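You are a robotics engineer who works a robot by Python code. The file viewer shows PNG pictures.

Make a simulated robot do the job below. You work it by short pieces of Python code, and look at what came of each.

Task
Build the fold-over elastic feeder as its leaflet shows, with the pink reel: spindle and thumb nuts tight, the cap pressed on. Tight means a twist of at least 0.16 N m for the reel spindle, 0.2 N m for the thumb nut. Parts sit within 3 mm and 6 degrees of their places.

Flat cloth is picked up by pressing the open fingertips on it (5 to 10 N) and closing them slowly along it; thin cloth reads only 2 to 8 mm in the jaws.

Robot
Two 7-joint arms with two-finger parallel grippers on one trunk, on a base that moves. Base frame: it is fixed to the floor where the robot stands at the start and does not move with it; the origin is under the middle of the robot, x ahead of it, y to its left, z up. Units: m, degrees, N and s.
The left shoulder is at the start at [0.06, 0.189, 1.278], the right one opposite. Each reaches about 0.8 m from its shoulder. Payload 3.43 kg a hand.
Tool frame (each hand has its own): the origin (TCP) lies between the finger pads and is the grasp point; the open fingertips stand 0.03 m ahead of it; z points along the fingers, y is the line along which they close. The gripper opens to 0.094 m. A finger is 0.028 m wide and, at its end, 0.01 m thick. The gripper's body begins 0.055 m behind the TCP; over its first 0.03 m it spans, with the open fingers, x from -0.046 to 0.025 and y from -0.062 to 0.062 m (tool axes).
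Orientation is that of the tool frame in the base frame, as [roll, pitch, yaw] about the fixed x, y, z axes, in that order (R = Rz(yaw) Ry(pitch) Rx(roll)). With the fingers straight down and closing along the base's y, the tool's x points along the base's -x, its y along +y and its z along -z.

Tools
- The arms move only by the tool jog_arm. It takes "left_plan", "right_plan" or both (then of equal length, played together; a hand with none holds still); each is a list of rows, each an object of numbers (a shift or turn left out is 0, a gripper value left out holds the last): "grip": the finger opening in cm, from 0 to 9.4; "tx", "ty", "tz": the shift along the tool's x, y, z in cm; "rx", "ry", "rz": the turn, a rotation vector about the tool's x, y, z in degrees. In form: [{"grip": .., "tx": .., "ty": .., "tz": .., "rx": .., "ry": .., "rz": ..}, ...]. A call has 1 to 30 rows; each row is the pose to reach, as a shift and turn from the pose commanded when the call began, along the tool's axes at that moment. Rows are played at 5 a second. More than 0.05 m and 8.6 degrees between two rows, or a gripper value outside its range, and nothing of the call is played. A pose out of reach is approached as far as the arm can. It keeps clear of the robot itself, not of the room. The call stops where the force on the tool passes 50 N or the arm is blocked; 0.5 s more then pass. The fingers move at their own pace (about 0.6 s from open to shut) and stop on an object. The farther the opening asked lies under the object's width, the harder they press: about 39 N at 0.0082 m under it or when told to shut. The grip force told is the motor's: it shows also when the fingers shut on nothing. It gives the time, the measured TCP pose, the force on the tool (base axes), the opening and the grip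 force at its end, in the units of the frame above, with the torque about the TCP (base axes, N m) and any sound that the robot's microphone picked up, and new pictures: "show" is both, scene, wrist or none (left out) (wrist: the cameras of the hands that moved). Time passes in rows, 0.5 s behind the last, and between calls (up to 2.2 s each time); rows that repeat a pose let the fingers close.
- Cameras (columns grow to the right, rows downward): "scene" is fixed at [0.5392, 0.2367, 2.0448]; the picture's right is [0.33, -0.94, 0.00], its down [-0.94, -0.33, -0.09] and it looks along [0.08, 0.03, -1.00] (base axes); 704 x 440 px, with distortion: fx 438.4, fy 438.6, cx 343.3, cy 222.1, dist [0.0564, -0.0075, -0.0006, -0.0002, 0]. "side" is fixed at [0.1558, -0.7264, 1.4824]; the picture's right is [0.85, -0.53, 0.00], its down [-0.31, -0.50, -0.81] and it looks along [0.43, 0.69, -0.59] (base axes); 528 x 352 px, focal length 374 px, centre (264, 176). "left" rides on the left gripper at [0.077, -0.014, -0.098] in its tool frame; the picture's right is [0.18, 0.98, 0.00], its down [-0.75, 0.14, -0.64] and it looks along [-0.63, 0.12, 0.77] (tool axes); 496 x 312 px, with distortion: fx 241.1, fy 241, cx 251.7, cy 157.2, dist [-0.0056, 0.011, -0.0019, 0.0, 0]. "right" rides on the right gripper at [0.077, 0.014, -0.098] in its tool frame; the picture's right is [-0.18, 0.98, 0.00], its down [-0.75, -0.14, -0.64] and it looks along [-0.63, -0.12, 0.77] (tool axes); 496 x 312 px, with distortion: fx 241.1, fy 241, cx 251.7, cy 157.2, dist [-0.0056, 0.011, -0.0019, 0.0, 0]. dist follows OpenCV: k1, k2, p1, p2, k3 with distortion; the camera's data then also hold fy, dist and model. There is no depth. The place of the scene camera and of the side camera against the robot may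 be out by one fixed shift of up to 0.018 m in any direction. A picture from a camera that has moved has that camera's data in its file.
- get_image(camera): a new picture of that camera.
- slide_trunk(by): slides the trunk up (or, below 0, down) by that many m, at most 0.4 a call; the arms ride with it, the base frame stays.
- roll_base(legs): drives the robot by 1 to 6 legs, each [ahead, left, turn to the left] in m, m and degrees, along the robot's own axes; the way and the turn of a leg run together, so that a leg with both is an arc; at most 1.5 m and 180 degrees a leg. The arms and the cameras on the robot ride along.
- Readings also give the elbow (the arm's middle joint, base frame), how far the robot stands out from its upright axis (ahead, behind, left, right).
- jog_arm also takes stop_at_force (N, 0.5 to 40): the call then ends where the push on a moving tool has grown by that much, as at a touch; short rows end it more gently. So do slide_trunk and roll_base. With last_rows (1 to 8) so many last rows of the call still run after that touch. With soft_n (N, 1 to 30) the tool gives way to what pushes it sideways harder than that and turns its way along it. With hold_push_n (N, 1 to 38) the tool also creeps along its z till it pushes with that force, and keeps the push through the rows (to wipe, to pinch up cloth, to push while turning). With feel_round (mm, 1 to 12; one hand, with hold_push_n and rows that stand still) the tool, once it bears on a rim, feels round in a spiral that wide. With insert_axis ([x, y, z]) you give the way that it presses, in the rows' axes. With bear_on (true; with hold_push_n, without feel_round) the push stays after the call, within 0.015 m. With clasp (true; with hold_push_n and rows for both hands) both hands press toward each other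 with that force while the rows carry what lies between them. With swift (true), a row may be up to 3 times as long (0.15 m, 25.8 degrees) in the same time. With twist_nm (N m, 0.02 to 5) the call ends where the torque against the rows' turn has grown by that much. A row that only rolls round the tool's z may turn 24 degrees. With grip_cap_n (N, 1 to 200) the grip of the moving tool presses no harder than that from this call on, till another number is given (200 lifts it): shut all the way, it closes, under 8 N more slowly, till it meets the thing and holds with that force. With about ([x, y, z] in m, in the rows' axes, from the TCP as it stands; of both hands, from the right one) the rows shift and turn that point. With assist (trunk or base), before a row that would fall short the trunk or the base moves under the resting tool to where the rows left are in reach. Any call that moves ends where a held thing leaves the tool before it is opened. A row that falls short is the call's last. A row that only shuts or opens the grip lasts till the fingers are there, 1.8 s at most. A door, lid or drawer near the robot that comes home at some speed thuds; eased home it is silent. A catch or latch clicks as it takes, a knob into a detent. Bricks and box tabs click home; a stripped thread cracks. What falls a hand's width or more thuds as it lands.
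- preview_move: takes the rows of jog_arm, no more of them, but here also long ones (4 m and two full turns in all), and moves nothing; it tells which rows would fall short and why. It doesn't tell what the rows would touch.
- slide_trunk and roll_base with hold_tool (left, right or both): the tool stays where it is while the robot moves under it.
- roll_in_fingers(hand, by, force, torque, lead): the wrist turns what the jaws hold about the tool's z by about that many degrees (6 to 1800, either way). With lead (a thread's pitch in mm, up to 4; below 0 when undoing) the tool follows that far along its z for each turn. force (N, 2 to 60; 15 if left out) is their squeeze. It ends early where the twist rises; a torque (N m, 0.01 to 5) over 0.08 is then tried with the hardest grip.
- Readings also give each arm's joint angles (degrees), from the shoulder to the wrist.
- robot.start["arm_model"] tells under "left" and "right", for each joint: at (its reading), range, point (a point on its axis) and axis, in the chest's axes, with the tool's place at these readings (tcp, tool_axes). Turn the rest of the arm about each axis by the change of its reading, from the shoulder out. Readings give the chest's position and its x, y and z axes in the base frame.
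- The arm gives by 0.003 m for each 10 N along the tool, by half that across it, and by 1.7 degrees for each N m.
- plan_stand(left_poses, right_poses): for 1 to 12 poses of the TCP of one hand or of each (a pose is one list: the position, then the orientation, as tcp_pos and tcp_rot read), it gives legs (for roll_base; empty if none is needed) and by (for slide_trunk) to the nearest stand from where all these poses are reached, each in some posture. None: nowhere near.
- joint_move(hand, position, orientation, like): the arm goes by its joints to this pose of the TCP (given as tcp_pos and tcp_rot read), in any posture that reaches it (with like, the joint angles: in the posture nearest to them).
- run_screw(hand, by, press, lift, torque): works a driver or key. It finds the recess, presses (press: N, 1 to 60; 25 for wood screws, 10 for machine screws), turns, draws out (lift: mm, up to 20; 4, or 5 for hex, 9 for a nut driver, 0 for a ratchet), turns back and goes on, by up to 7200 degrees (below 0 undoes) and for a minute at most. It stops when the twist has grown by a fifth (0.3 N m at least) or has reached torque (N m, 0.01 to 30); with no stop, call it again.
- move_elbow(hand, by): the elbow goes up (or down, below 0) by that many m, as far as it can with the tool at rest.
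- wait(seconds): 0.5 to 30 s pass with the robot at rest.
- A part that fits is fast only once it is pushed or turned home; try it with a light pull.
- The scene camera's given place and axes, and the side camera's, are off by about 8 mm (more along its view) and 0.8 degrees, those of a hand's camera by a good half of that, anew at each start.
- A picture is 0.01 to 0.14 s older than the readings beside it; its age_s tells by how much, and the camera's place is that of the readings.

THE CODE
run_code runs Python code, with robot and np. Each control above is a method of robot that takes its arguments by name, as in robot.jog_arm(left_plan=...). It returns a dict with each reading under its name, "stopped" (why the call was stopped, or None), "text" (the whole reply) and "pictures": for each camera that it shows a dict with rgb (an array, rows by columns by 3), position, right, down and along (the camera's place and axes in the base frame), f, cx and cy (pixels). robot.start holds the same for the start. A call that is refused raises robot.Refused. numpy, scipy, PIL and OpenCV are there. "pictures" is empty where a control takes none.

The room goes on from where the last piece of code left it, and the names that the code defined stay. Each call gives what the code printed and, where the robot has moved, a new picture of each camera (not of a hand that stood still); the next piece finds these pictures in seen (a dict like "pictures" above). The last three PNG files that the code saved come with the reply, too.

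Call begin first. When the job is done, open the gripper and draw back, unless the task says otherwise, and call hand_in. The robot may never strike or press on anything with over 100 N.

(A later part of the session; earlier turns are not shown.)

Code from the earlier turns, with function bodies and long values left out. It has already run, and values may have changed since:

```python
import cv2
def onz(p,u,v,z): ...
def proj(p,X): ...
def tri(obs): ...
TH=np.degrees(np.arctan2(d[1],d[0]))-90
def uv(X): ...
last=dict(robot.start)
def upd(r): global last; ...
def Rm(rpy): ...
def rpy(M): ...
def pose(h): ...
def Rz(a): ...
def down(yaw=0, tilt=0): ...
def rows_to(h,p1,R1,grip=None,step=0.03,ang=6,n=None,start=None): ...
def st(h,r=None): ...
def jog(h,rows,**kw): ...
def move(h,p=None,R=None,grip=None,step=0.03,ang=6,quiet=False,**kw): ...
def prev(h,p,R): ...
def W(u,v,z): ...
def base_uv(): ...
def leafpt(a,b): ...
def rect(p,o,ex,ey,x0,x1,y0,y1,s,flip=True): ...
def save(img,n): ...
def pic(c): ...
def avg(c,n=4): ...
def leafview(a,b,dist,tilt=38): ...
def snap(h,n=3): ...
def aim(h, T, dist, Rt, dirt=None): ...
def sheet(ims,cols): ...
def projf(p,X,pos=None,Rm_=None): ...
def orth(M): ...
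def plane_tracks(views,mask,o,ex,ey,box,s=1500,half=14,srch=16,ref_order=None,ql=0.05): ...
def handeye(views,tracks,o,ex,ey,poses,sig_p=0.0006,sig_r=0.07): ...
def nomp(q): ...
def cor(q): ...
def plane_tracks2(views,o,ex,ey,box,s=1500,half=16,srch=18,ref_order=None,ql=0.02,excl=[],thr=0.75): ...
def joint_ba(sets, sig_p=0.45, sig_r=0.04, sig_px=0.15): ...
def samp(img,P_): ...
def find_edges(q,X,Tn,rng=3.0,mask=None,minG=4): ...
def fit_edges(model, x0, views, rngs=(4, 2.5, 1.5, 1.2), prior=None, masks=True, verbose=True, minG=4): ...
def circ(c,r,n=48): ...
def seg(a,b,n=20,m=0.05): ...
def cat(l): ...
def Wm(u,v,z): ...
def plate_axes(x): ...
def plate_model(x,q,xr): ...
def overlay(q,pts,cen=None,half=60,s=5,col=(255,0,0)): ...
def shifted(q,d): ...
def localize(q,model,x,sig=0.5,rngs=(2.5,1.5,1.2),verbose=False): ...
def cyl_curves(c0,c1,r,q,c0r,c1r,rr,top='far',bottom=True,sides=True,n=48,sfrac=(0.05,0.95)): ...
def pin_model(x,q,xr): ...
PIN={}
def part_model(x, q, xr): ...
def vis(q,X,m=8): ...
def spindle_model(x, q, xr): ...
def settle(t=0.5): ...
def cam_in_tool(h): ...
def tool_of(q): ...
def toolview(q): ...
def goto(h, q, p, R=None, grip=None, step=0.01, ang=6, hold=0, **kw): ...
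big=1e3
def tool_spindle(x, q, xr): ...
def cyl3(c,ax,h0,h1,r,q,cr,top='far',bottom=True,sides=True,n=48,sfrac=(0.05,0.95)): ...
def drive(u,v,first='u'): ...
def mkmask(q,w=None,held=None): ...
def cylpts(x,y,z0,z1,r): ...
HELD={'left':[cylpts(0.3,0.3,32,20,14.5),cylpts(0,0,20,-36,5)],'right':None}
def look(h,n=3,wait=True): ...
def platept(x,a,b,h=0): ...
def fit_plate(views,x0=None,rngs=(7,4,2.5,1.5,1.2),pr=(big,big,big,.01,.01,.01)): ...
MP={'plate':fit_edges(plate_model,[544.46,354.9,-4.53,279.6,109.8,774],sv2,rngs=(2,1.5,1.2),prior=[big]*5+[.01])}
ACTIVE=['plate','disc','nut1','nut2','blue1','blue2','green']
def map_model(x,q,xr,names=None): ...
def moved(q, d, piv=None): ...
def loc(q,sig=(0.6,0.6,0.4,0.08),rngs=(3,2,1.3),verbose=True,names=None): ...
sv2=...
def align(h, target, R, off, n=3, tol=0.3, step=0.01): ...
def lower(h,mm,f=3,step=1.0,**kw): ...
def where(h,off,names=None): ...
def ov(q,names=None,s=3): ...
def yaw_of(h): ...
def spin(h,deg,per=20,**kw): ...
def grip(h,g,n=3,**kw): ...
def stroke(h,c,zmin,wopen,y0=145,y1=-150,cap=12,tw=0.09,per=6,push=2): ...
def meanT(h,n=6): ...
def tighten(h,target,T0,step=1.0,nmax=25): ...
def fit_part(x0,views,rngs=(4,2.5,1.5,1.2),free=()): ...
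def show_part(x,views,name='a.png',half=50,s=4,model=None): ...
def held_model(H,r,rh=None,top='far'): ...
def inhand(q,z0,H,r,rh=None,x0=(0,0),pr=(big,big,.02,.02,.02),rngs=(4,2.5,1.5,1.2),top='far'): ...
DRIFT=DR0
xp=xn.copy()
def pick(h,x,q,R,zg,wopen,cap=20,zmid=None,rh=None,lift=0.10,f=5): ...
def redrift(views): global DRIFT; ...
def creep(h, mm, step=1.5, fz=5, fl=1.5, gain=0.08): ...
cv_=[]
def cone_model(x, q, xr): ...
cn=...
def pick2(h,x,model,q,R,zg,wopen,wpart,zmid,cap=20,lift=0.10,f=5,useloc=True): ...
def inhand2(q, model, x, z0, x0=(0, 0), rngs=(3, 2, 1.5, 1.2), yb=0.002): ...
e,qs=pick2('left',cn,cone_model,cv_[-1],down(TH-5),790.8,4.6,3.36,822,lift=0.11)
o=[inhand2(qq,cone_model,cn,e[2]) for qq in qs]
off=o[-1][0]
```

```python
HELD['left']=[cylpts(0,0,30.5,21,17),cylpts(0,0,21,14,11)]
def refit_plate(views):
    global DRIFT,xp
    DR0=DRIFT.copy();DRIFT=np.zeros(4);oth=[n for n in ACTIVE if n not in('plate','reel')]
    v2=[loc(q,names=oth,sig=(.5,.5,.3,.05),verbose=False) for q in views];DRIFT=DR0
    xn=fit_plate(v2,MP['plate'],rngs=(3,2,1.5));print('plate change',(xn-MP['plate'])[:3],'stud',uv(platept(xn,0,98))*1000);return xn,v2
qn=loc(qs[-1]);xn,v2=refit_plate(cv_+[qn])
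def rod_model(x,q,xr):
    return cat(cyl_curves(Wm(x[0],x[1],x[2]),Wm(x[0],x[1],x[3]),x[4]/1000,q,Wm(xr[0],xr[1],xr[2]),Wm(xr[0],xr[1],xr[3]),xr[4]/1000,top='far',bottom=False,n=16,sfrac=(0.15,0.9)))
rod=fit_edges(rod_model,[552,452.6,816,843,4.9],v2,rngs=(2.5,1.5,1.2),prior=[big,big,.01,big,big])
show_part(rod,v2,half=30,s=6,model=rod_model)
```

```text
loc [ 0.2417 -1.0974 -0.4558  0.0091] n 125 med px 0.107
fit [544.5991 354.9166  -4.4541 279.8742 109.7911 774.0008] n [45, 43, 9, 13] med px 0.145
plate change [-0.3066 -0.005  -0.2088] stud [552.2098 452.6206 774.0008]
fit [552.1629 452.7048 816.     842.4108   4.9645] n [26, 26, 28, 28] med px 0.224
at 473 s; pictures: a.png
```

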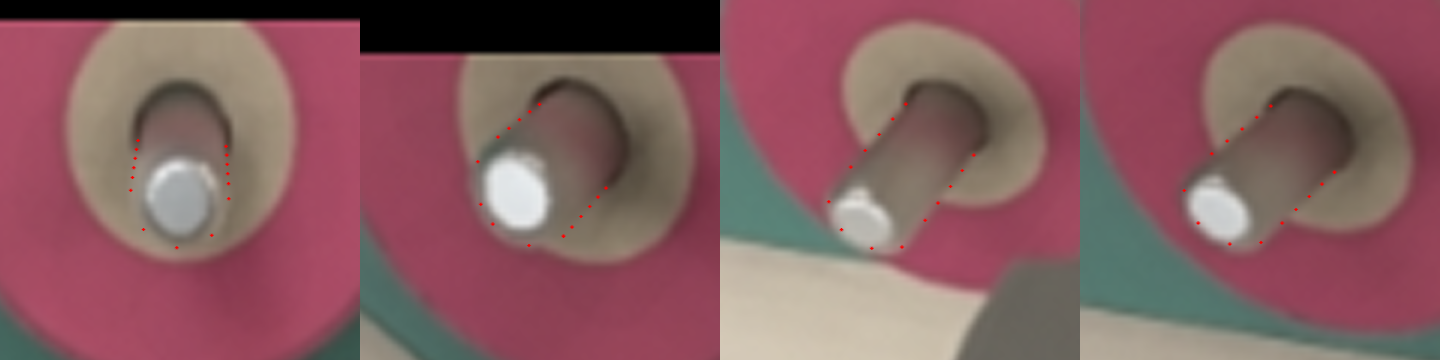

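```python
MP['plate']=xn.copy();xp=xn.copy();SP=np.array([552.2,452.65]);off=np.array([-0.1,0.05,30.3])
Rg=down(TH-10)
r=move('left',Wm(SP[0],SP[1],900),Rg)
q=align('left',Wm(SP[0],SP[1],848),Rg,off,n=4)
r=lower('left',26,f=4,step=1.0);st('left');q=where('left',off)
creep('left',9,step=1.2,fz=3,fl=1.2,gain=0.12);q=where('left',off)
```

```text
left pos [0.4295 0.5691 0.9001] uv [0.5508 0.4527 0.9001] rot [179.9, 0.4, -176.3] F [0.5, 0.6, -0.2] T [0.04, -0.04, -0.01] w 0.0333 g 19.0 J [49.0, 26.2, 33.2, 92.3, 0.5, 28.0, -58.6] stop None
  err mm [ 1.3801  0.2498 -0.1   ] deg [-0.13  0.39 -0.16]
loc [-0.259   0.3289 -0.0386  0.0618] n 233 med px 0.102
  off by (uv mm) [  0.9309   0.5308 -21.2814] deg [ 0.0026  0.355  -0.2114]
loc [-0.4399  0.3602 -0.1071  0.0175] n 206 med px 0.134
  off by (uv mm) [ 0.0611 -0.3199  0.1748] deg [-0.1958  0.0687  0.3101]
loc [-1.091  -0.3248 -0.5263  0.0489] n 217 med px 0.124
  off by (uv mm) [-0.8048  0.1635 -0.7259] deg [-0.2018  0.0308 -0.1895]
loc [-0.6166 -0.8589 -0.5142  0.0477] n 214 med px 0.119
  off by (uv mm) [ 0.1242  0.652  -0.3761] deg [-0.214  -0.0192 -0.1997]
loc [ 0.9463 -0.171   0.0455  0.1275] n 205 med px 0.123
  off by (uv mm) [0.3528 0.097  0.1097] deg [0.2344 0.1477 0.2808]
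STOPPED stopped in row 14 (left hand): the force on the tool changed by as much as was asked; the commanded pose now lies on the row's line, as far along as the tool got
left pos [0.4303 0.5697 0.8651] uv [0.5517 0.4531 0.8651] rot [-179.6, -0.1, -176.8] F [-1.4, 0.4, -1.9] T [-0.01, 0.06, -0.03] w 0.0327 g 19.0 J [48.9, 31.3, 34.5, 89.4, 0.3, 25.1, -58.8] stop stopped in row 14 (left hand): the force on the tool changed by as much as was asked; the commanded pose now lies on the row's line, as far along as the tool got
loc [0.3655 0.7944 0.3407 0.087 ] n 199 med px 0.139
  held point at [552.1758 452.5565 836.6245] lean [-0.1711 -0.4373] F [-3.0, 0.3, -2.1] T [0.03, 0.1, 0.0]
  z 0.8652 uv [551.8152 453.1029] F [-2.6  0.4  0.4] T [-0.01, 0.11, -0.01]
  z 0.8648 uv [552.3751 452.8652] F [-0.6  0.1  0.2] T [0.02, 0.03, -0.01]
  z 0.8634 uv [552.4688 453.2541] F [-2.8  0.2 -0.4] T [-0.01, 0.1, -0.01]
  z 0.8628 uv [552.3481 453.1803] F [-0.2 -0.2 -0.9] T [0.01, 0.0, 0.01]
  z 0.8618 uv [552.3553 452.3557] F [ 0.2  0.3 -0.7] T [-0.01, 0.02, 0.03]
  z 0.8605 uv [550.9672 452.9985] F [-0.8  0.2 -0.9] T [0.01, 0.0, 0.0]
  z 0.8603 uv [551.6946 453.0291] F [0.7 0.3 0. ] T [0.0, -0.01, -0.02]
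  z 0.8583 uv [551.5073 452.2513] F [-1.  -0.3 -1.4] T [0.03, 0.04, 0.01]
loc [ 0.284   0.1702 -1.2694  0.0827] n 173 med px 0.143
  held point at [551.7177 452.2618 827.37  ] lean [-0.0482 -0.4065] F [-0.7, 0.7, -0.1] T [0.02, 0.02, 0.01]
at 489 s; pictures: scene, left, side
```

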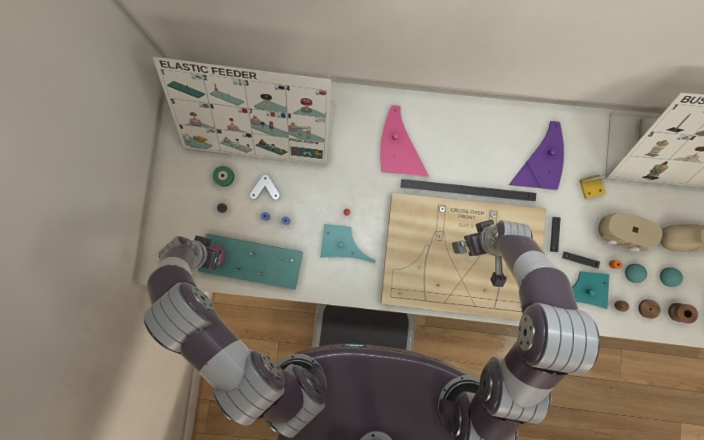

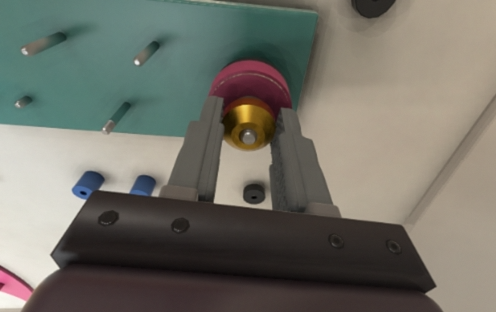

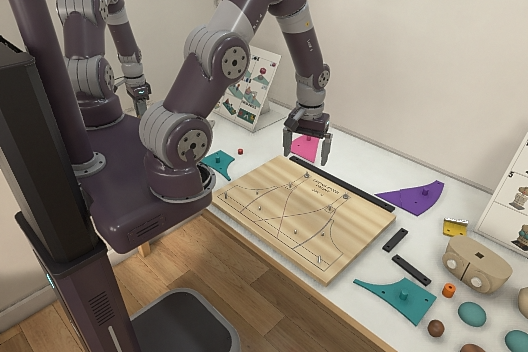

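```python
creep('left',7.5,step=2.5,fz=3,fl=1.2,gain=0.12);creep('left',7,step=1.0,fz=3,fl=1.2,gain=0.12);q=where('left',off)
```

```text
z 0.8549 uv [551.8656 452.8851] F [-0.1  0.1 -0.9] T [0.04, 0.06, -0.02]
  z 0.8527 uv [551.5739 452.9553] F [-0.7  1.4 -0.2] T [0.02, -0.03, 0.01]
  z 0.8492 uv [553.4914 452.8021] F [-0.9  0.5 -0.5] T [0.01, 0.0, -0.03]
  z 0.8496 uv [551.5037 452.6636] F [-0.2  0.6 -0.4] T [0.0, 0.02, 0.02]
  z 0.8493 uv [551.4263 453.1966] F [-0.6 -0.4  0. ] T [0.03, -0.01, -0.02]
  z 0.8493 uv [551.5001 453.0759] F [-0.2  1.   2.6] T [0.07, 0.01, -0.02]
  z 0.8492 uv [551.4767 452.9787] F [-0.4  0.7  5.9] T [0.08, 0.01, -0.02]
loc [ 0.0429 -0.4493 -0.906   0.0883] n 146 med px 0.139
  held point at [551.8414 452.5646 818.0152] lean [-0.0673 -0.2033] F [-0.1, 1.5, 4.0] T [0.05, 0.03, 0.03]
at 495 s; pictures: scene, left, side
```

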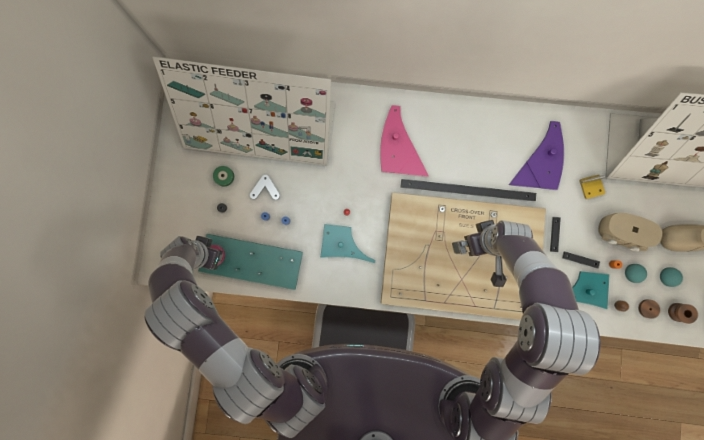

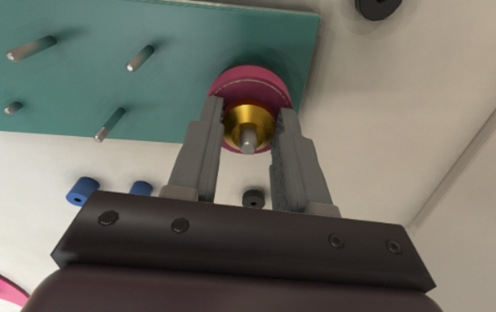

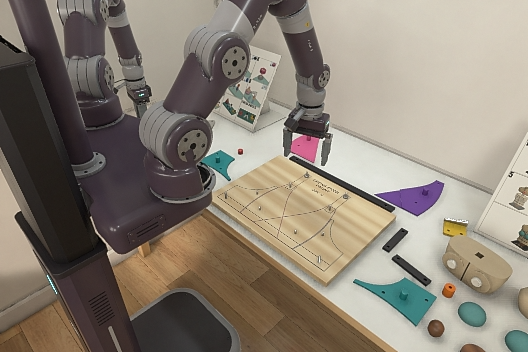

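```python
r=jog('left',[dict(tz=-0.15)]*2);grip('left',5.0,3);HELD['left']=None
r=jog('left',[dict(tz=-1.5*i) for i in range(1,5)]);st('left')
sv3=[loc(look('left'))]
r=move('left',W(0.57,0.40,0.91),down(TH+70),grip=9.4,ang=8);sv3.append(loc(look('left')))
cp_=[]
for u,v,z,yaw in [(0.70,0.10,0.90,50),(0.70,0.10,0.86,-10),(0.715,0.11,0.86,-50)]:
    r=move('left',W(u,v,z),down(TH+yaw),grip=6.0,ang=8);cp_.append(look('left'))
cp=fit_edges(part_model,[715.4,98,760,774.4,9],cp_,rngs=(4,2.5,1.5,1.2),prior=[big,big,.05,big,big])
show_part(cp,cp_,half=25,s=8)
cn2=fit_edges(cone_model,[552.2,452.6,817.5,826.3,16.8,833.5,9,5.35],sv3,rngs=(2.5,1.5),prior=[big,big,big,big,.01,big,.01,.01])
show_part(cn2,sv3,'b.png',half=50,s=6,model=cone_model)
```

```text
left pos [0.4297 0.5703 0.9095] uv [0.5513 0.4539 0.9095] rot [-179.7, -0.1, -176.8] F [0.6, -0.2, 0.2] T [0.0, 0.01, -0.01] w 0.05 g 0.1 J [49.1, 25.8, 32.4, 91.9, 0.3, 30.1, -58.9] stop None
loc [-0.2235 -0.3007 -0.3783  0.1249] n 220 med px 0.099
left pos [0.4604 0.5217 0.9075] uv [0.5697 0.3994 0.9075] rot [179.8, -0.2, -96.7] F [-0.7, 0.6, 0.4] T [0.02, 0.01, 0.01] w 0.0936 g 0.0 J [41.0, 22.0, 34.5, 97.1, 0.0, 26.7, 29.6] stop None
  err mm [0.1117 0.6303 2.5   ] deg [ 0.18 -0.22  0.24]
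loc [ 0.632   0.682  -0.1405  0.0356] n 93 med px 0.129
left pos [0.6605 0.2632 0.9018] uv [0.7038 0.1013 0.9018] rot [-180.0, 0.3, -116.2] F [-0.1, -0.1, 0.9] T [-0.02, -0.02, -0.02] w 0.0596 g 0.1 J [-8.3, 31.1, 30.3, 86.1, -0.4, 32.1, 59.6] stop None
  err mm [-3.3659 -2.0969 -1.8   ] deg [-0.27  0.13 -0.26]
left pos [0.6571 0.2597 0.8591] uv [0.6996 0.0986 0.8591] rot [-179.9, -0.1, -176.5] F [0.0, 0.0, -0.4] T [0.02, -0.04, -0.01] w 0.0596 g 0.1 J [-8.6, 35.9, 32.4, 84.1, 0.3, 27.5, -0.9] stop None
  err mm [0.0341 1.4031 0.9   ] deg [ 0.11 -0.09  0.04]
left pos [0.6691 0.2736 0.8607] uv [0.7146 0.1093 0.8607] rot [-179.6, 0.1, 143.4] F [0.6, -0.5, -0.3] T [-0.03, -0.01, -0.01] w 0.0596 g 0.1 J [-6.7, 38.1, 31.0, 81.1, 0.5, 29.7, -43.1] stop None
  err mm [ 0.276   0.7369 -0.7   ] deg [ 0.38 -0.16  0.14]
fit [715.5559  98.1102 759.9942 773.4728   9.3015] n [68, 68, 68] med px 0.155
fit [552.402  452.3854 816.3316 826.8773  16.7995 835.2049   9.       5.3496] n [88, 87] med px 0.227
at 510 s; pictures: scene, left, side, a.png, b.png
```

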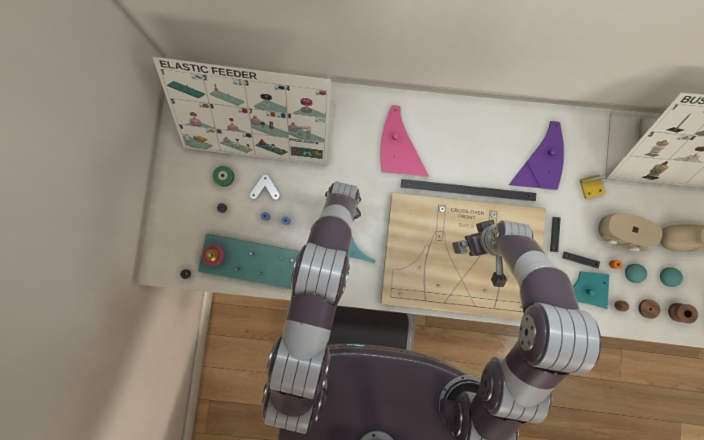

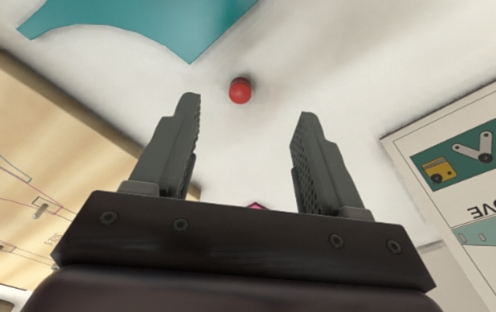

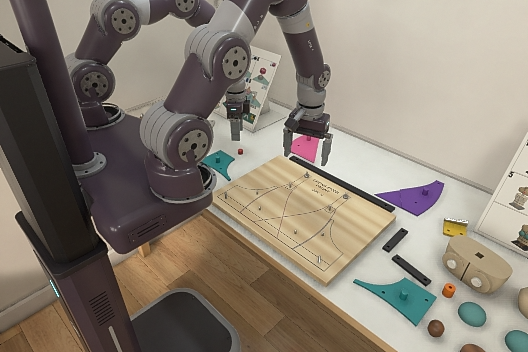

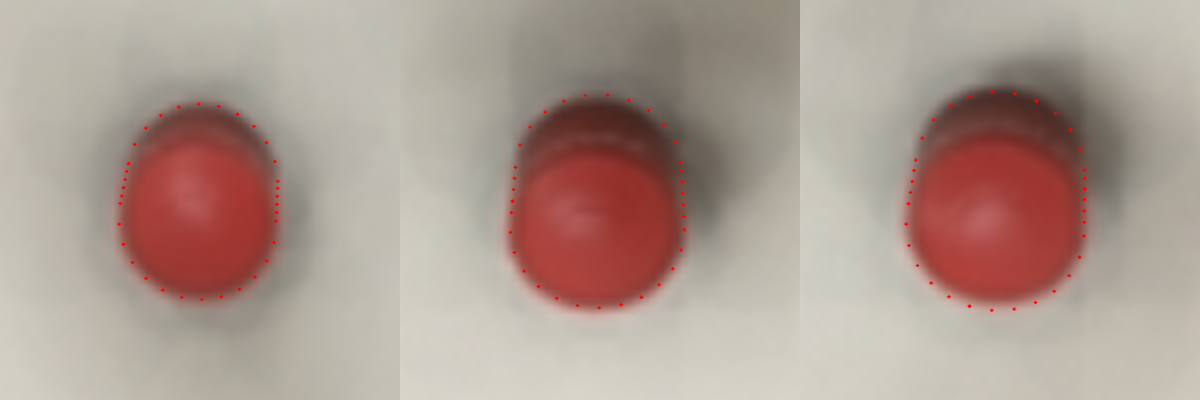

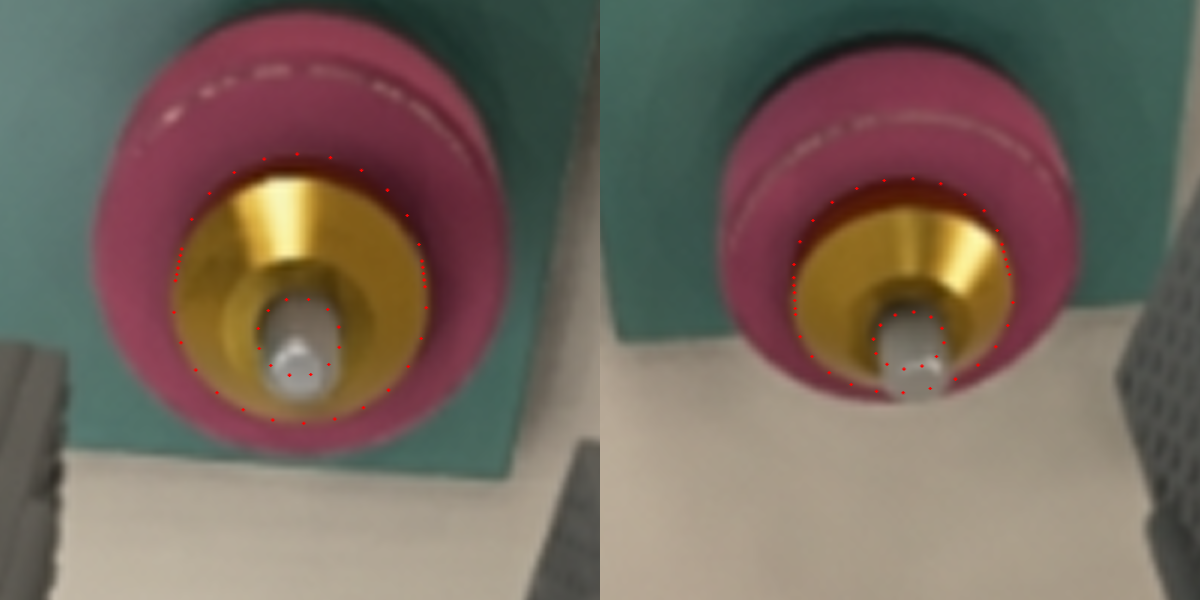

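```python
e,qs=pick2('left',cp,part_model,cp_[-1],down(TH-10),792.0,3.6,1.84,820,cap=200,lift=0.11,useloc=False)
o=[inhand2(qq,part_model,cp,e[2]) for qq in qs];save(sheet([a[1] for a in o],3),'a.png');off=o[-1][0];print(off)
```

```text
fit [715.9331  98.0642 759.9932 773.4733   9.2883] n [68] med px 0.065
tool [0.7165 0.0991 0.82  ]
left pos [0.6729 0.2636 0.7906] uv [0.7159 0.0987 0.7906] rot [179.8, 0.1, -176.4] F [-0.4, -0.7, 0.6] T [-0.02, 0.01, 0.04] w 0.0354 g 0.1 J [-8.4, 48.8, 32.4, 74.5, -0.4, 24.2, -0.5] stop None
fit [715.9206  98.5127 759.9993 773.4684   9.3218] n [65] med px 0.184
part in tool [-0.3335 -0.256  31.7177]
left pos [0.6734 0.2625 0.7919] uv [0.7161 0.0975 0.7919] rot [179.8, -0.1, -176.4] F [0.8, -0.2, 0.2] T [-0.01, 0.02, 0.0] w 0.0175 g 39.6 J [-8.5, 48.9, 32.2, 74.3, -0.5, 24.5, -0.4] stop None
left pos [0.6715 0.2616 0.9141] uv [0.7141 0.0971 0.9141] rot [179.8, -0.1, -176.4] F [-0.8, 0.8, -0.9] T [-0.02, 0.02, 0.0] w 0.0175 g 39.3 J [-8.5, 31.6, 28.8, 83.8, -0.3, 35.7, -0.5] stop None
fit [  0.3358  -0.2261 759.9993 773.4685   9.3275] n [66] med px 0.195
fit [  0.4954   0.3391 759.9992 773.4659   9.2784] n [30] med px 0.272
fit [  0.4297   0.0604 759.9925 773.4749   9.3027] n [31] med px 0.092
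[-0.4297  0.0604 31.7177]
at 520 s; pictures: scene, left, side, a.png
```

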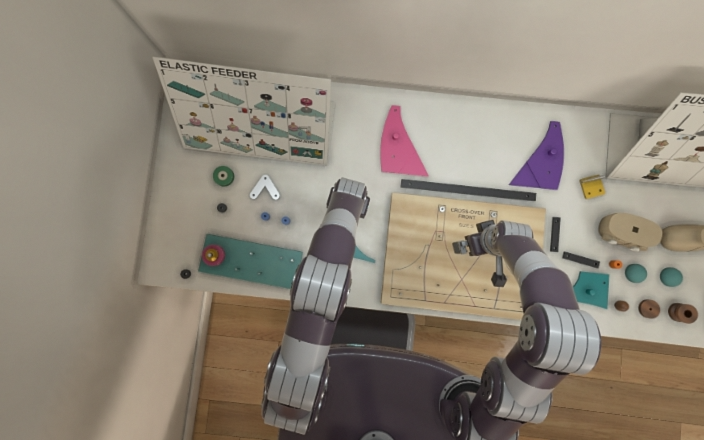

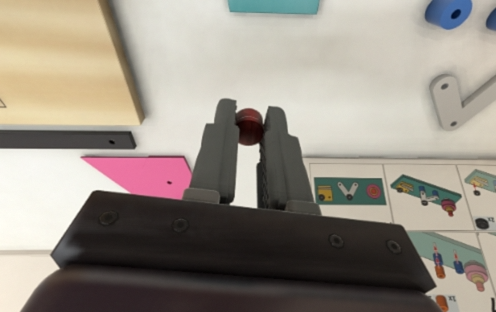

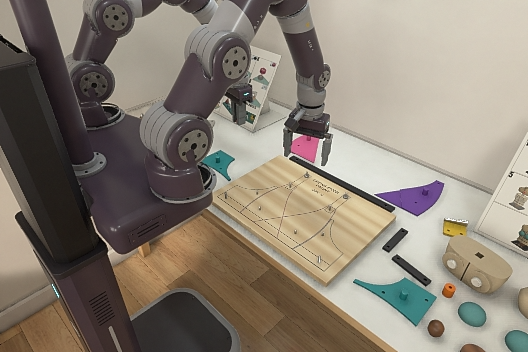

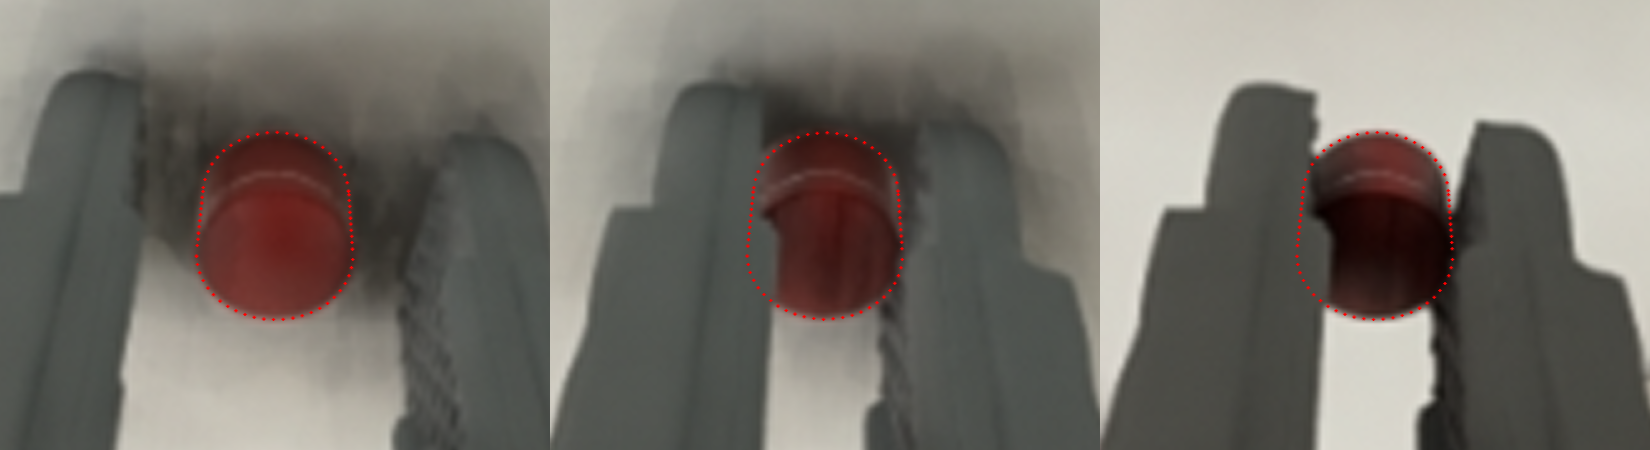

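```python
off=np.array([-0.4,0.1,31.7]);HELD['left']=[cylpts(0,0,32,16,9.5)]
Rg=down(TH-10)
r=move('left',Wm(SP[0],SP[1],910),Rg,step=0.02)
q=align('left',Wm(SP[0],SP[1],847),Rg,off,n=5)
creep('left',14,step=1.0,fz=5,fl=1.2,gain=0.12);q=where('left',off)
```

```text
left pos [0.4326 0.5708 0.9087] uv [0.5542 0.4537 0.9087] rot [179.9, 0.0, -176.4] F [0.1, -0.2, -0.2] T [0.01, 0.01, -0.01] w 0.0175 g 38.9 J [48.6, 25.5, 32.6, 91.9, -0.2, 29.8, -57.7] stop None
  err mm [-1.7199 -1.4502  1.3   ] deg [-0.1  -0.01 -0.06]
loc [-0.5722 -0.0741 -0.0375  0.0253] n 239 med px 0.107
  off by (uv mm) [ -1.9075  -0.9135 -30.3037] deg [-0.0951 -0.0349 -0.1136]
loc [ 0.5962 -0.2925 -0.0055  0.0745] n 219 med px 0.122
  off by (uv mm) [-0.3115  1.2705  0.5532] deg [-0.1345 -0.0368 -0.0847]
loc [ 0.1932  0.4606 -1.5533  0.0635] n 225 med px 0.123
  off by (uv mm) [ 0.2096 -0.7996 -0.2053] deg [0.4109 0.0821 0.3998]
loc [ 0.2731 -0.3854 -0.681   0.0693] n 226 med px 0.115
  off by (uv mm) [0.0584 0.5917 0.7684] deg [-0.1828  0.3067 -0.1108]
loc [-0.5438 -0.5094 -0.5879  0.0638] n 227 med px 0.105
  off by (uv mm) [-0.1982 -0.5012 -0.5043] deg [ 0.0242 -0.1518 -0.0903]
loc [-0.544  -0.5102 -0.5934  0.08  ] n 226 med px 0.118
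  off by (uv mm) [-0.1255 -0.1005 -0.3488] deg [ 0.0242 -0.1518 -0.1052]
  z 0.8793 uv [550.6791 452.6565] F [-0.3 -0.4 -0.6] T [-0.01, 0.0, 0.0]
  z 0.8775 uv [551.3723 453.8267] F [-0.2  0.8 -1.3] T [0.0, 0.01, -0.04]
  z 0.8761 uv [553.3203 452.9462] F [1.  0.2 0.2] T [0.0, -0.03, -0.02]
  z 0.8746 uv [552.0366 452.741 ] F [-0.2 -0.7  0.5] T [0.04, 0.01, 0.02]
  z 0.8747 uv [552.0565 453.2505] F [-0.2 -0.2  0.1] T [0.01, 0.02, 0.01]
  z 0.8748 uv [552.0565 453.2505] F [-0.5 -0.2 -0.5] T [0.01, 0.01, 0.0]
  z 0.8711 uv [552.2815 452.4763] F [ 0.4  0.2 -0.6] T [0.01, -0.01, -0.01]
  z 0.8698 uv [552.1842 452.4997] F [-0.1 -0.5  0. ] T [0.03, -0.03, 0.01]
  z 0.8692 uv [551.6513 452.4224] F [ 0.  -0.5  0.1] T [0.0, -0.01, 0.03]
  z 0.8688 uv [551.4533 452.8815] F [ 0.1 -0.1  0.7] T [0.02, 0.0, -0.02]
  z 0.8681 uv [550.3747 451.3926] F [0.6 0.8 0.7] T [0.05, 0.03, 0.0]
  z 0.868 uv [550.3478 451.7077] F [-0.5 -1.2  2.8] T [0.0, -0.03, -0.02]
  z 0.8678 uv [550.4216 451.587 ] F [-0.5  1.   4.8] T [0.02, -0.02, -0.02]
  z 0.8677 uv [550.5926 451.443 ] F [-1.1  0.7  7.4] T [0.01, 0.0, 0.02]
loc [ 0.738   1.1615 -0.5578  0.0605] n 195 med px 0.115
  held point at [552.1843 452.5345 835.4064] lean [-0.1381  0.0368] F [-0.3, 0.0, 6.6] T [0.0, -0.01, -0.03]
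at 542 s; pictures: scene, left, side
```

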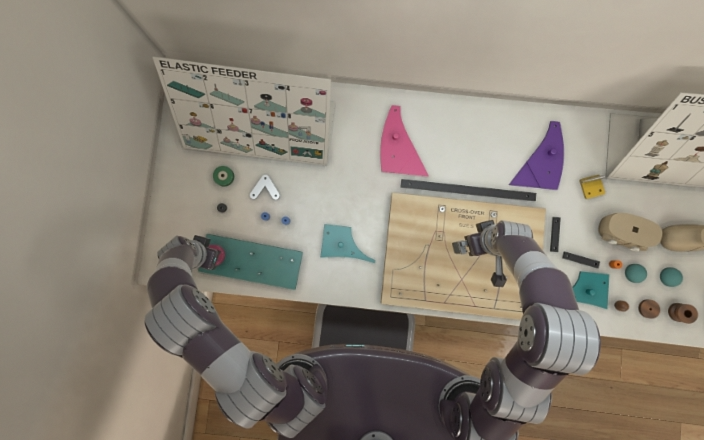

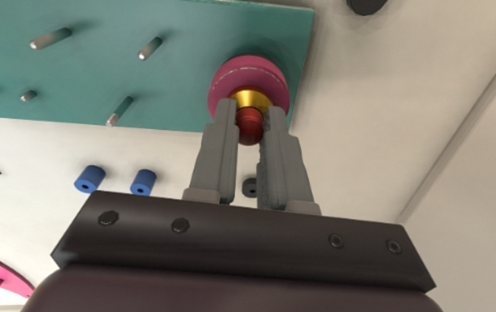

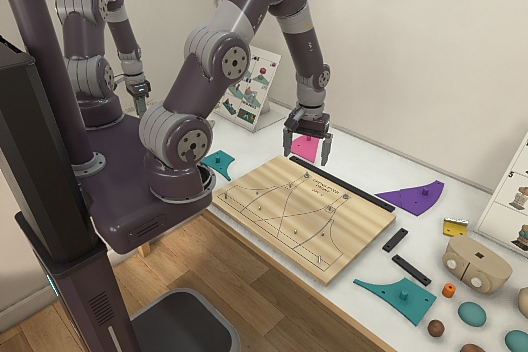

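```python
known=set(robot.start.keys())
for i in range(10):
    r=jog('left',[dict(tz=0.1)]*3);F=np.array(last['left_wrist_force'])
    extra=[l for l in r['text'].split('\n') if l.split(':')[0] not in known and 'allow a turn' not in l]
    print(last['left_tcp_pos'],F,last['left_torque'],extra)
    if F[2]>25:break
q=where('left',off);o=inhand2(q,part_model,cp,31.7);save(o[1],'a.png');print(o[0])
```

```text
[0.4298, 0.5681, 0.8677] [ 0.3 -1.   7.6] [-0.03, 0.0, 0.03] ['left_mean force: [0.07, -0.88, 6.9]', 'right_mean force: [0.05, 0.21, -0.14]']
heard snap
[0.4298, 0.5681, 0.8678] [-1.8  0.  11. ] [-0.01, 0.01, 0.01] ['left_mean force: [-2.33, -0.11, 12.1]', 'right_mean force: [-0.2, -0.16, -0.25]', 'heard: snap']
[0.4298, 0.5681, 0.8678] [-2.3  0.4 12.5] [0.03, -0.01, 0.0] ['left_mean force: [-2.26, 0.53, 12.26]', 'right_mean force: [-0.07, 0.0, -0.16]']
[0.4298, 0.5681, 0.8678] [-1.7 -0.3 14.5] [-0.01, 0.03, -0.02] ['left_mean force: [-2.37, 0.47, 14.52]', 'right_mean force: [0.12, -0.7, -0.13]']
[0.4298, 0.5681, 0.8678] [-2.2  0.1 15.9] [-0.04, 0.06, -0.01] ['left_mean force: [-2.36, -0.44, 16.41]', 'right_mean force: [-0.14, 0.34, -0.23]']
[0.4298, 0.5681, 0.8678] [-3.  -0.6 18.4] [-0.05, 0.05, -0.01] ['left_mean force: [-2.63, 0.05, 18.72]', 'right_mean force: [-0.02, 0.13, -0.31]']
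[0.4298, 0.5681, 0.8678] [-2.   0.1 20.7] [-0.07, 0.04, -0.01] ['left_mean force: [-3.07, -0.45, 20.48]', 'right_mean force: [-0.31, 0.39, -0.11]']
[0.4298, 0.5681, 0.8678] [-2.7 -1.  21.2] [-0.03, 0.04, 0.03] ['left_mean force: [-3.17, -1.17, 22.61]', 'right_mean force: [0.17, 0.19, -0.09]']
[0.4298, 0.568, 0.8677] [-2.8 -1.  24.6] [-0.04, 0.0, 0.05] ['left_mean force: [-2.83, -0.8, 24.9]', 'right_mean force: [0.11, -0.2, -0.12]']
[0.4298, 0.568, 0.8676] [-3.4 -0.4 26.3] [-0.05, 0.08, 0.03] ['left_mean force: [-3.44, -1.15, 27.07]', 'right_mean force: [-0.14, 0.08, -0.34]']
loc [ 0.1895  0.1324 -1.3262  0.0287] n 197 med px 0.133
  held point at [552.4417 452.8607 835.167 ] lean [0.0407 0.3526] F [-3.6, -0.7, 25.5] T [-0.03, 0.07, 0.02]
fit [  0.3024   0.0079 759.9879 773.4819   9.3717] n [31] med px 0.249
[-0.3024  0.0079 31.7   ]
at 550 s; pictures: scene, side, a.png
```

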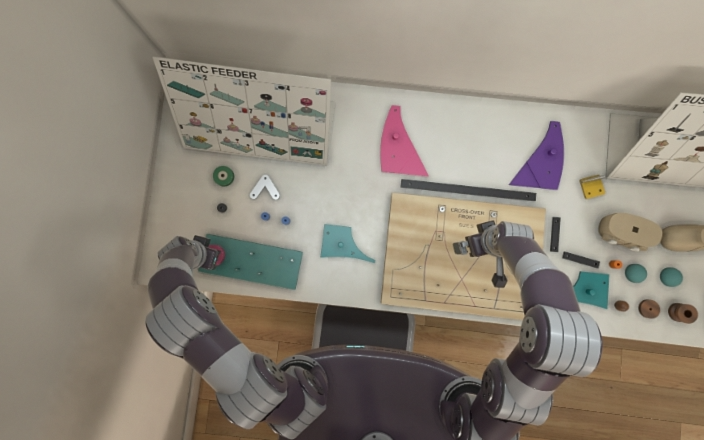

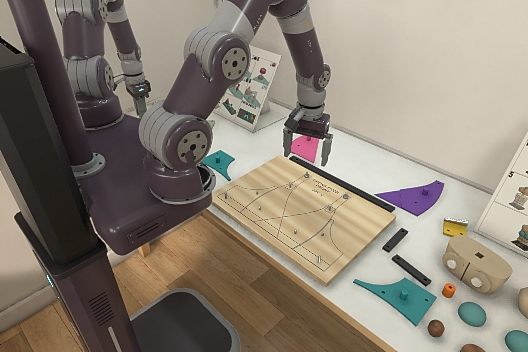

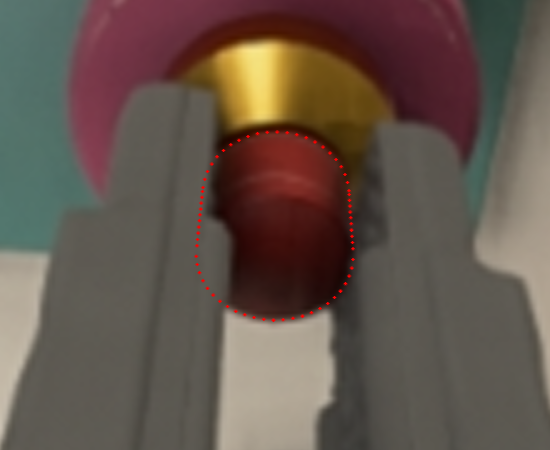

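```python
r=jog('left',[dict(tz=-0.3),dict(tz=-0.6),dict(tz=-0.85)]+[dict(tz=-0.85)]*2);st('left')
for i in range(8):
    r=jog('left',[dict(tz=-0.07)]*4);print(last['left_tcp_pos'],last['left_mean force'])
    if last['left_mean force'][2]<-1.8:break
r=jog('left',[dict(tz=0.07)]*3);grip('left',4.0,3);HELD['left']=None
r=jog('left',[dict(tz=-1.5*i) for i in range(1,5)]);st('left');qq=loc(look('left'))
save(overlay(qq,None,cen=projf(qq,Wm(552,452.6,830))[0],half=55,s=6),'a.png')
```

```text
left pos [0.4306 0.5693 0.8677] uv [0.5519 0.4527 0.8677] rot [179.9, -0.1, -176.4] F [-1.8, 0.9, 9.1] T [0.04, 0.02, 0.05] w 0.0175 g 39.2 J [48.7, 31.1, 34.8, 89.3, -0.3, 24.7, -57.6] stop None
[0.4306, 0.5693, 0.8677] [-2.21, 0.53, 9.66]
[0.4304, 0.5693, 0.8681] [0.28, 0.9, 5.14]
[0.4304, 0.5693, 0.8681] [1.22, 1.12, 5.13]
[0.43, 0.5682, 0.869] [1.88, 1.1, 2.57]
[0.4301, 0.5682, 0.869] [0.52, 0.48, 2.81]
[0.4301, 0.5682, 0.8691] [-0.41, 1.44, 0.27]
[0.43, 0.5682, 0.8691] [2.36, 1.68, -2.15]
left pos [0.4324 0.5694 0.9284] uv [0.5537 0.4523 0.9284] rot [179.8, -0.1, -176.4] F [-0.6, 0.5, 0.9] T [0.0, -0.01, 0.0] w 0.0398 g 0.1 J [48.5, 23.0, 31.7, 93.2, -0.2, 32.0, -57.6] stop None
loc [-0.4116 -0.2738  0.3958  0.0783] n 237 med px 0.086
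at 560 s; pictures: scene, left, side, a.png
```

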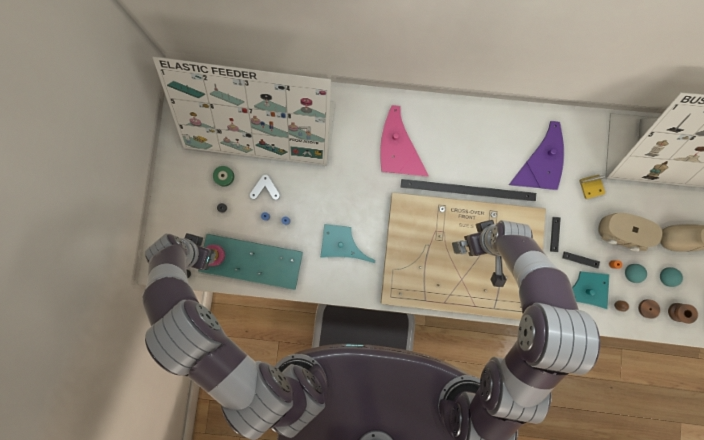

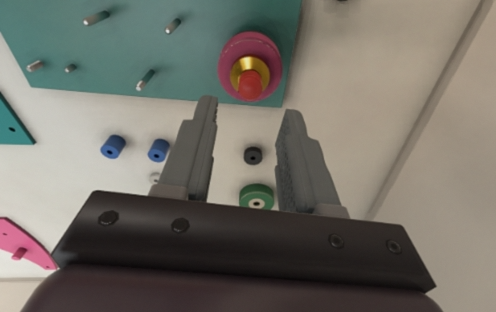

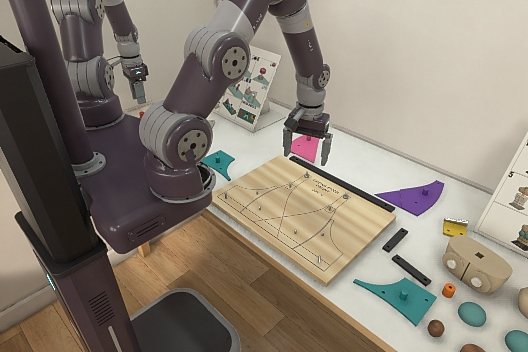

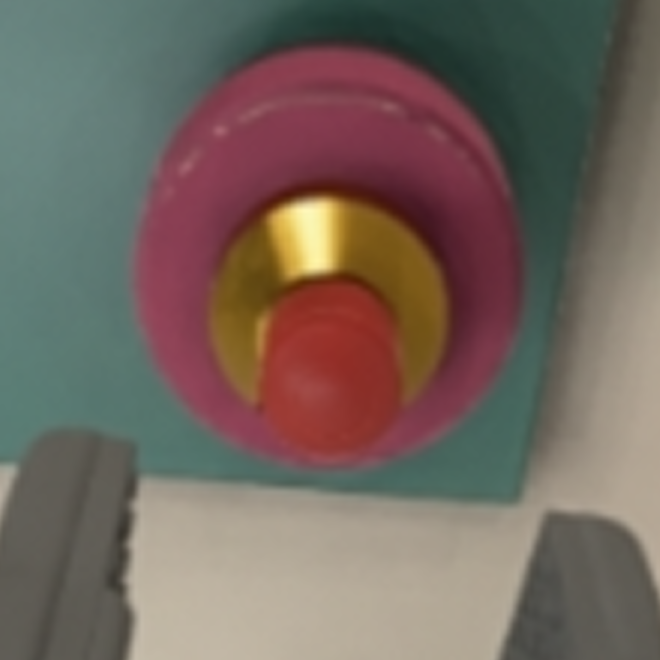

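```python
r=move('left',W(0.65,0.25,0.94),down(TH))
r=drive(0.09,0.10,first='u')
pn=[]
for u,v,z,yaw in [(0.55,0.34,0.885,-10),(0.53,0.33,0.885,60),(0.54,0.35,0.89,120),(0.54,0.36,0.895,-70)]:
    r=move('left',W(u,v,z),down(TH+yaw),grip=9.4,ang=8,quiet=True);pn.append(loc(look('left')))
xn,pn2=refit_plate(pn)
PP=dict(p1=(24,-4,38,2.8),p2=(-26.5,28,32,2.8),p3=(-26.3,-36,32,2.8),p4=(25.8,-84,10,2.8),p5=(25.8,-116,18,3))
def pin_model(x,q,xr):
    return cat(cyl_curves(Wm(x[0],x[1],776),Wm(x[0],x[1],x[2]),x[3]/1000,q,Wm(xr[0],xr[1],776),Wm(xr[0],xr[1],xr[2]),xr[3]/1000,top='far',bottom=True,n=16,sfrac=(0.05,0.85)))
MP['plate']=xn.copy();xp=xn.copy();eu,ev=plate_axes(xp)
DR0=DRIFT.copy();DRIFT=np.zeros(4);pn2=[loc(q,verbose=False) for q in pn2];DRIFT=DR0
ims=[]
for n,(a,b,h_,r_) in PP.items():
    c=uv(platept(xp,a,b))*1000
    PIN[n]=fit_edges(pin_model,[c[0],c[1],776+h_-1,r_],pn2,rngs=(2,1.5,1.2),prior=[big,big,big,.05])
    d=Wm(*PIN[n][:3])-Wm(xp[0],xp[1],776);print(n,np.array([d@eu,d@ev,d[2]])*1000)
    ims+=[overlay(q,pin_model(PIN[n],q,PIN[n])[0][::2],half=28,s=5) for q in pn2]
save(sheet(ims,4),'a.png')
```

```text
left pos [0.5729 0.3946 0.9402] uv [0.6494 0.2495 0.9402] rot [180.0, 0.1, -166.6] F [1.0, -0.3, -0.7] T [-0.02, 0.03, 0.01] w 0.0398 g 0.1 J [14.1, 18.0, 32.7, 98.1, 0.1, 31.1, -13.6] stop None
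  err mm [ 0.506   0.6284 -0.2   ] deg [-0.02  0.1   0.14]
base (array([0.0946, 0.1029]), 13.1) None [0.478, 0.252, 0.327, 0.267]
left pos [0.4059 0.4856 0.9391] uv [0.5083 0.3771 0.9391] rot [-180.0, 0.1, -166.4] F [-0.1, -0.5, 0.0] T [-0.04, -0.01, -0.01] w 0.0398 g 0.0 J [14.1, 18.0, 32.7, 98.2, 0.1, 30.9, -13.6] stop None
right pos [0.5294 0.019  0.9488] uv [ 0.5191 -0.1055  0.9488] rot [179.7, -0.1, -146.2] F [-0.9, 0.3, 1.3] T [-0.02, 0.0, 0.03] w 0.0935 g 0.1 J [2.6, 40.1, -10.9, 122.8, 0.4, 28.0, -23.8] stop None
loc [ 0.4919 -0.023  -0.0777  0.0208] n 207 med px 0.059
loc [-0.3002  0.0355 -0.5657  0.0199] n 168 med px 0.119
loc [ 0.0931  0.0391 -0.0738  0.0676] n 130 med px 0.108
loc [0.2068 0.3507 0.3996 0.1323] n 120 med px 0.071
fit [544.4951 354.9198  -4.5047 279.8738 109.7889 773.9991] n [67, 51, 29, 53] med px 0.078
plate change [-0.104   0.0032 -0.0506] stud [552.1922 452.6171 773.9991]
fit [568.0627 349.0719 814.2527   2.8858] n [36, 33, 31, 35] med px 0.262
p1 [23.9541 -3.9788 38.2527]
fit [520.5067 385.0318 809.0186   2.9825] n [31, 34, 30, 29] med px 0.215
p2 [-26.2794  28.135   33.0186]
fit [515.2298 321.0122 808.8535   2.8601] n [33, 30, 32, 35] med px 0.279
p3 [-26.5118 -36.1014  32.8535]
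fit [563.608  269.0419 782.9047   2.9716] n [18, 36, 0, 35] med px 0.101
p4 [ 25.7987 -84.1114   6.9047]
fit [561.2005 237.2439 790.8603   2.9701] n [25, 0, 0, 36] med px 0.234
p5 [  25.8961 -116.0003   14.8603]
at 575 s; pictures: scene, right, left, side, a.png
```

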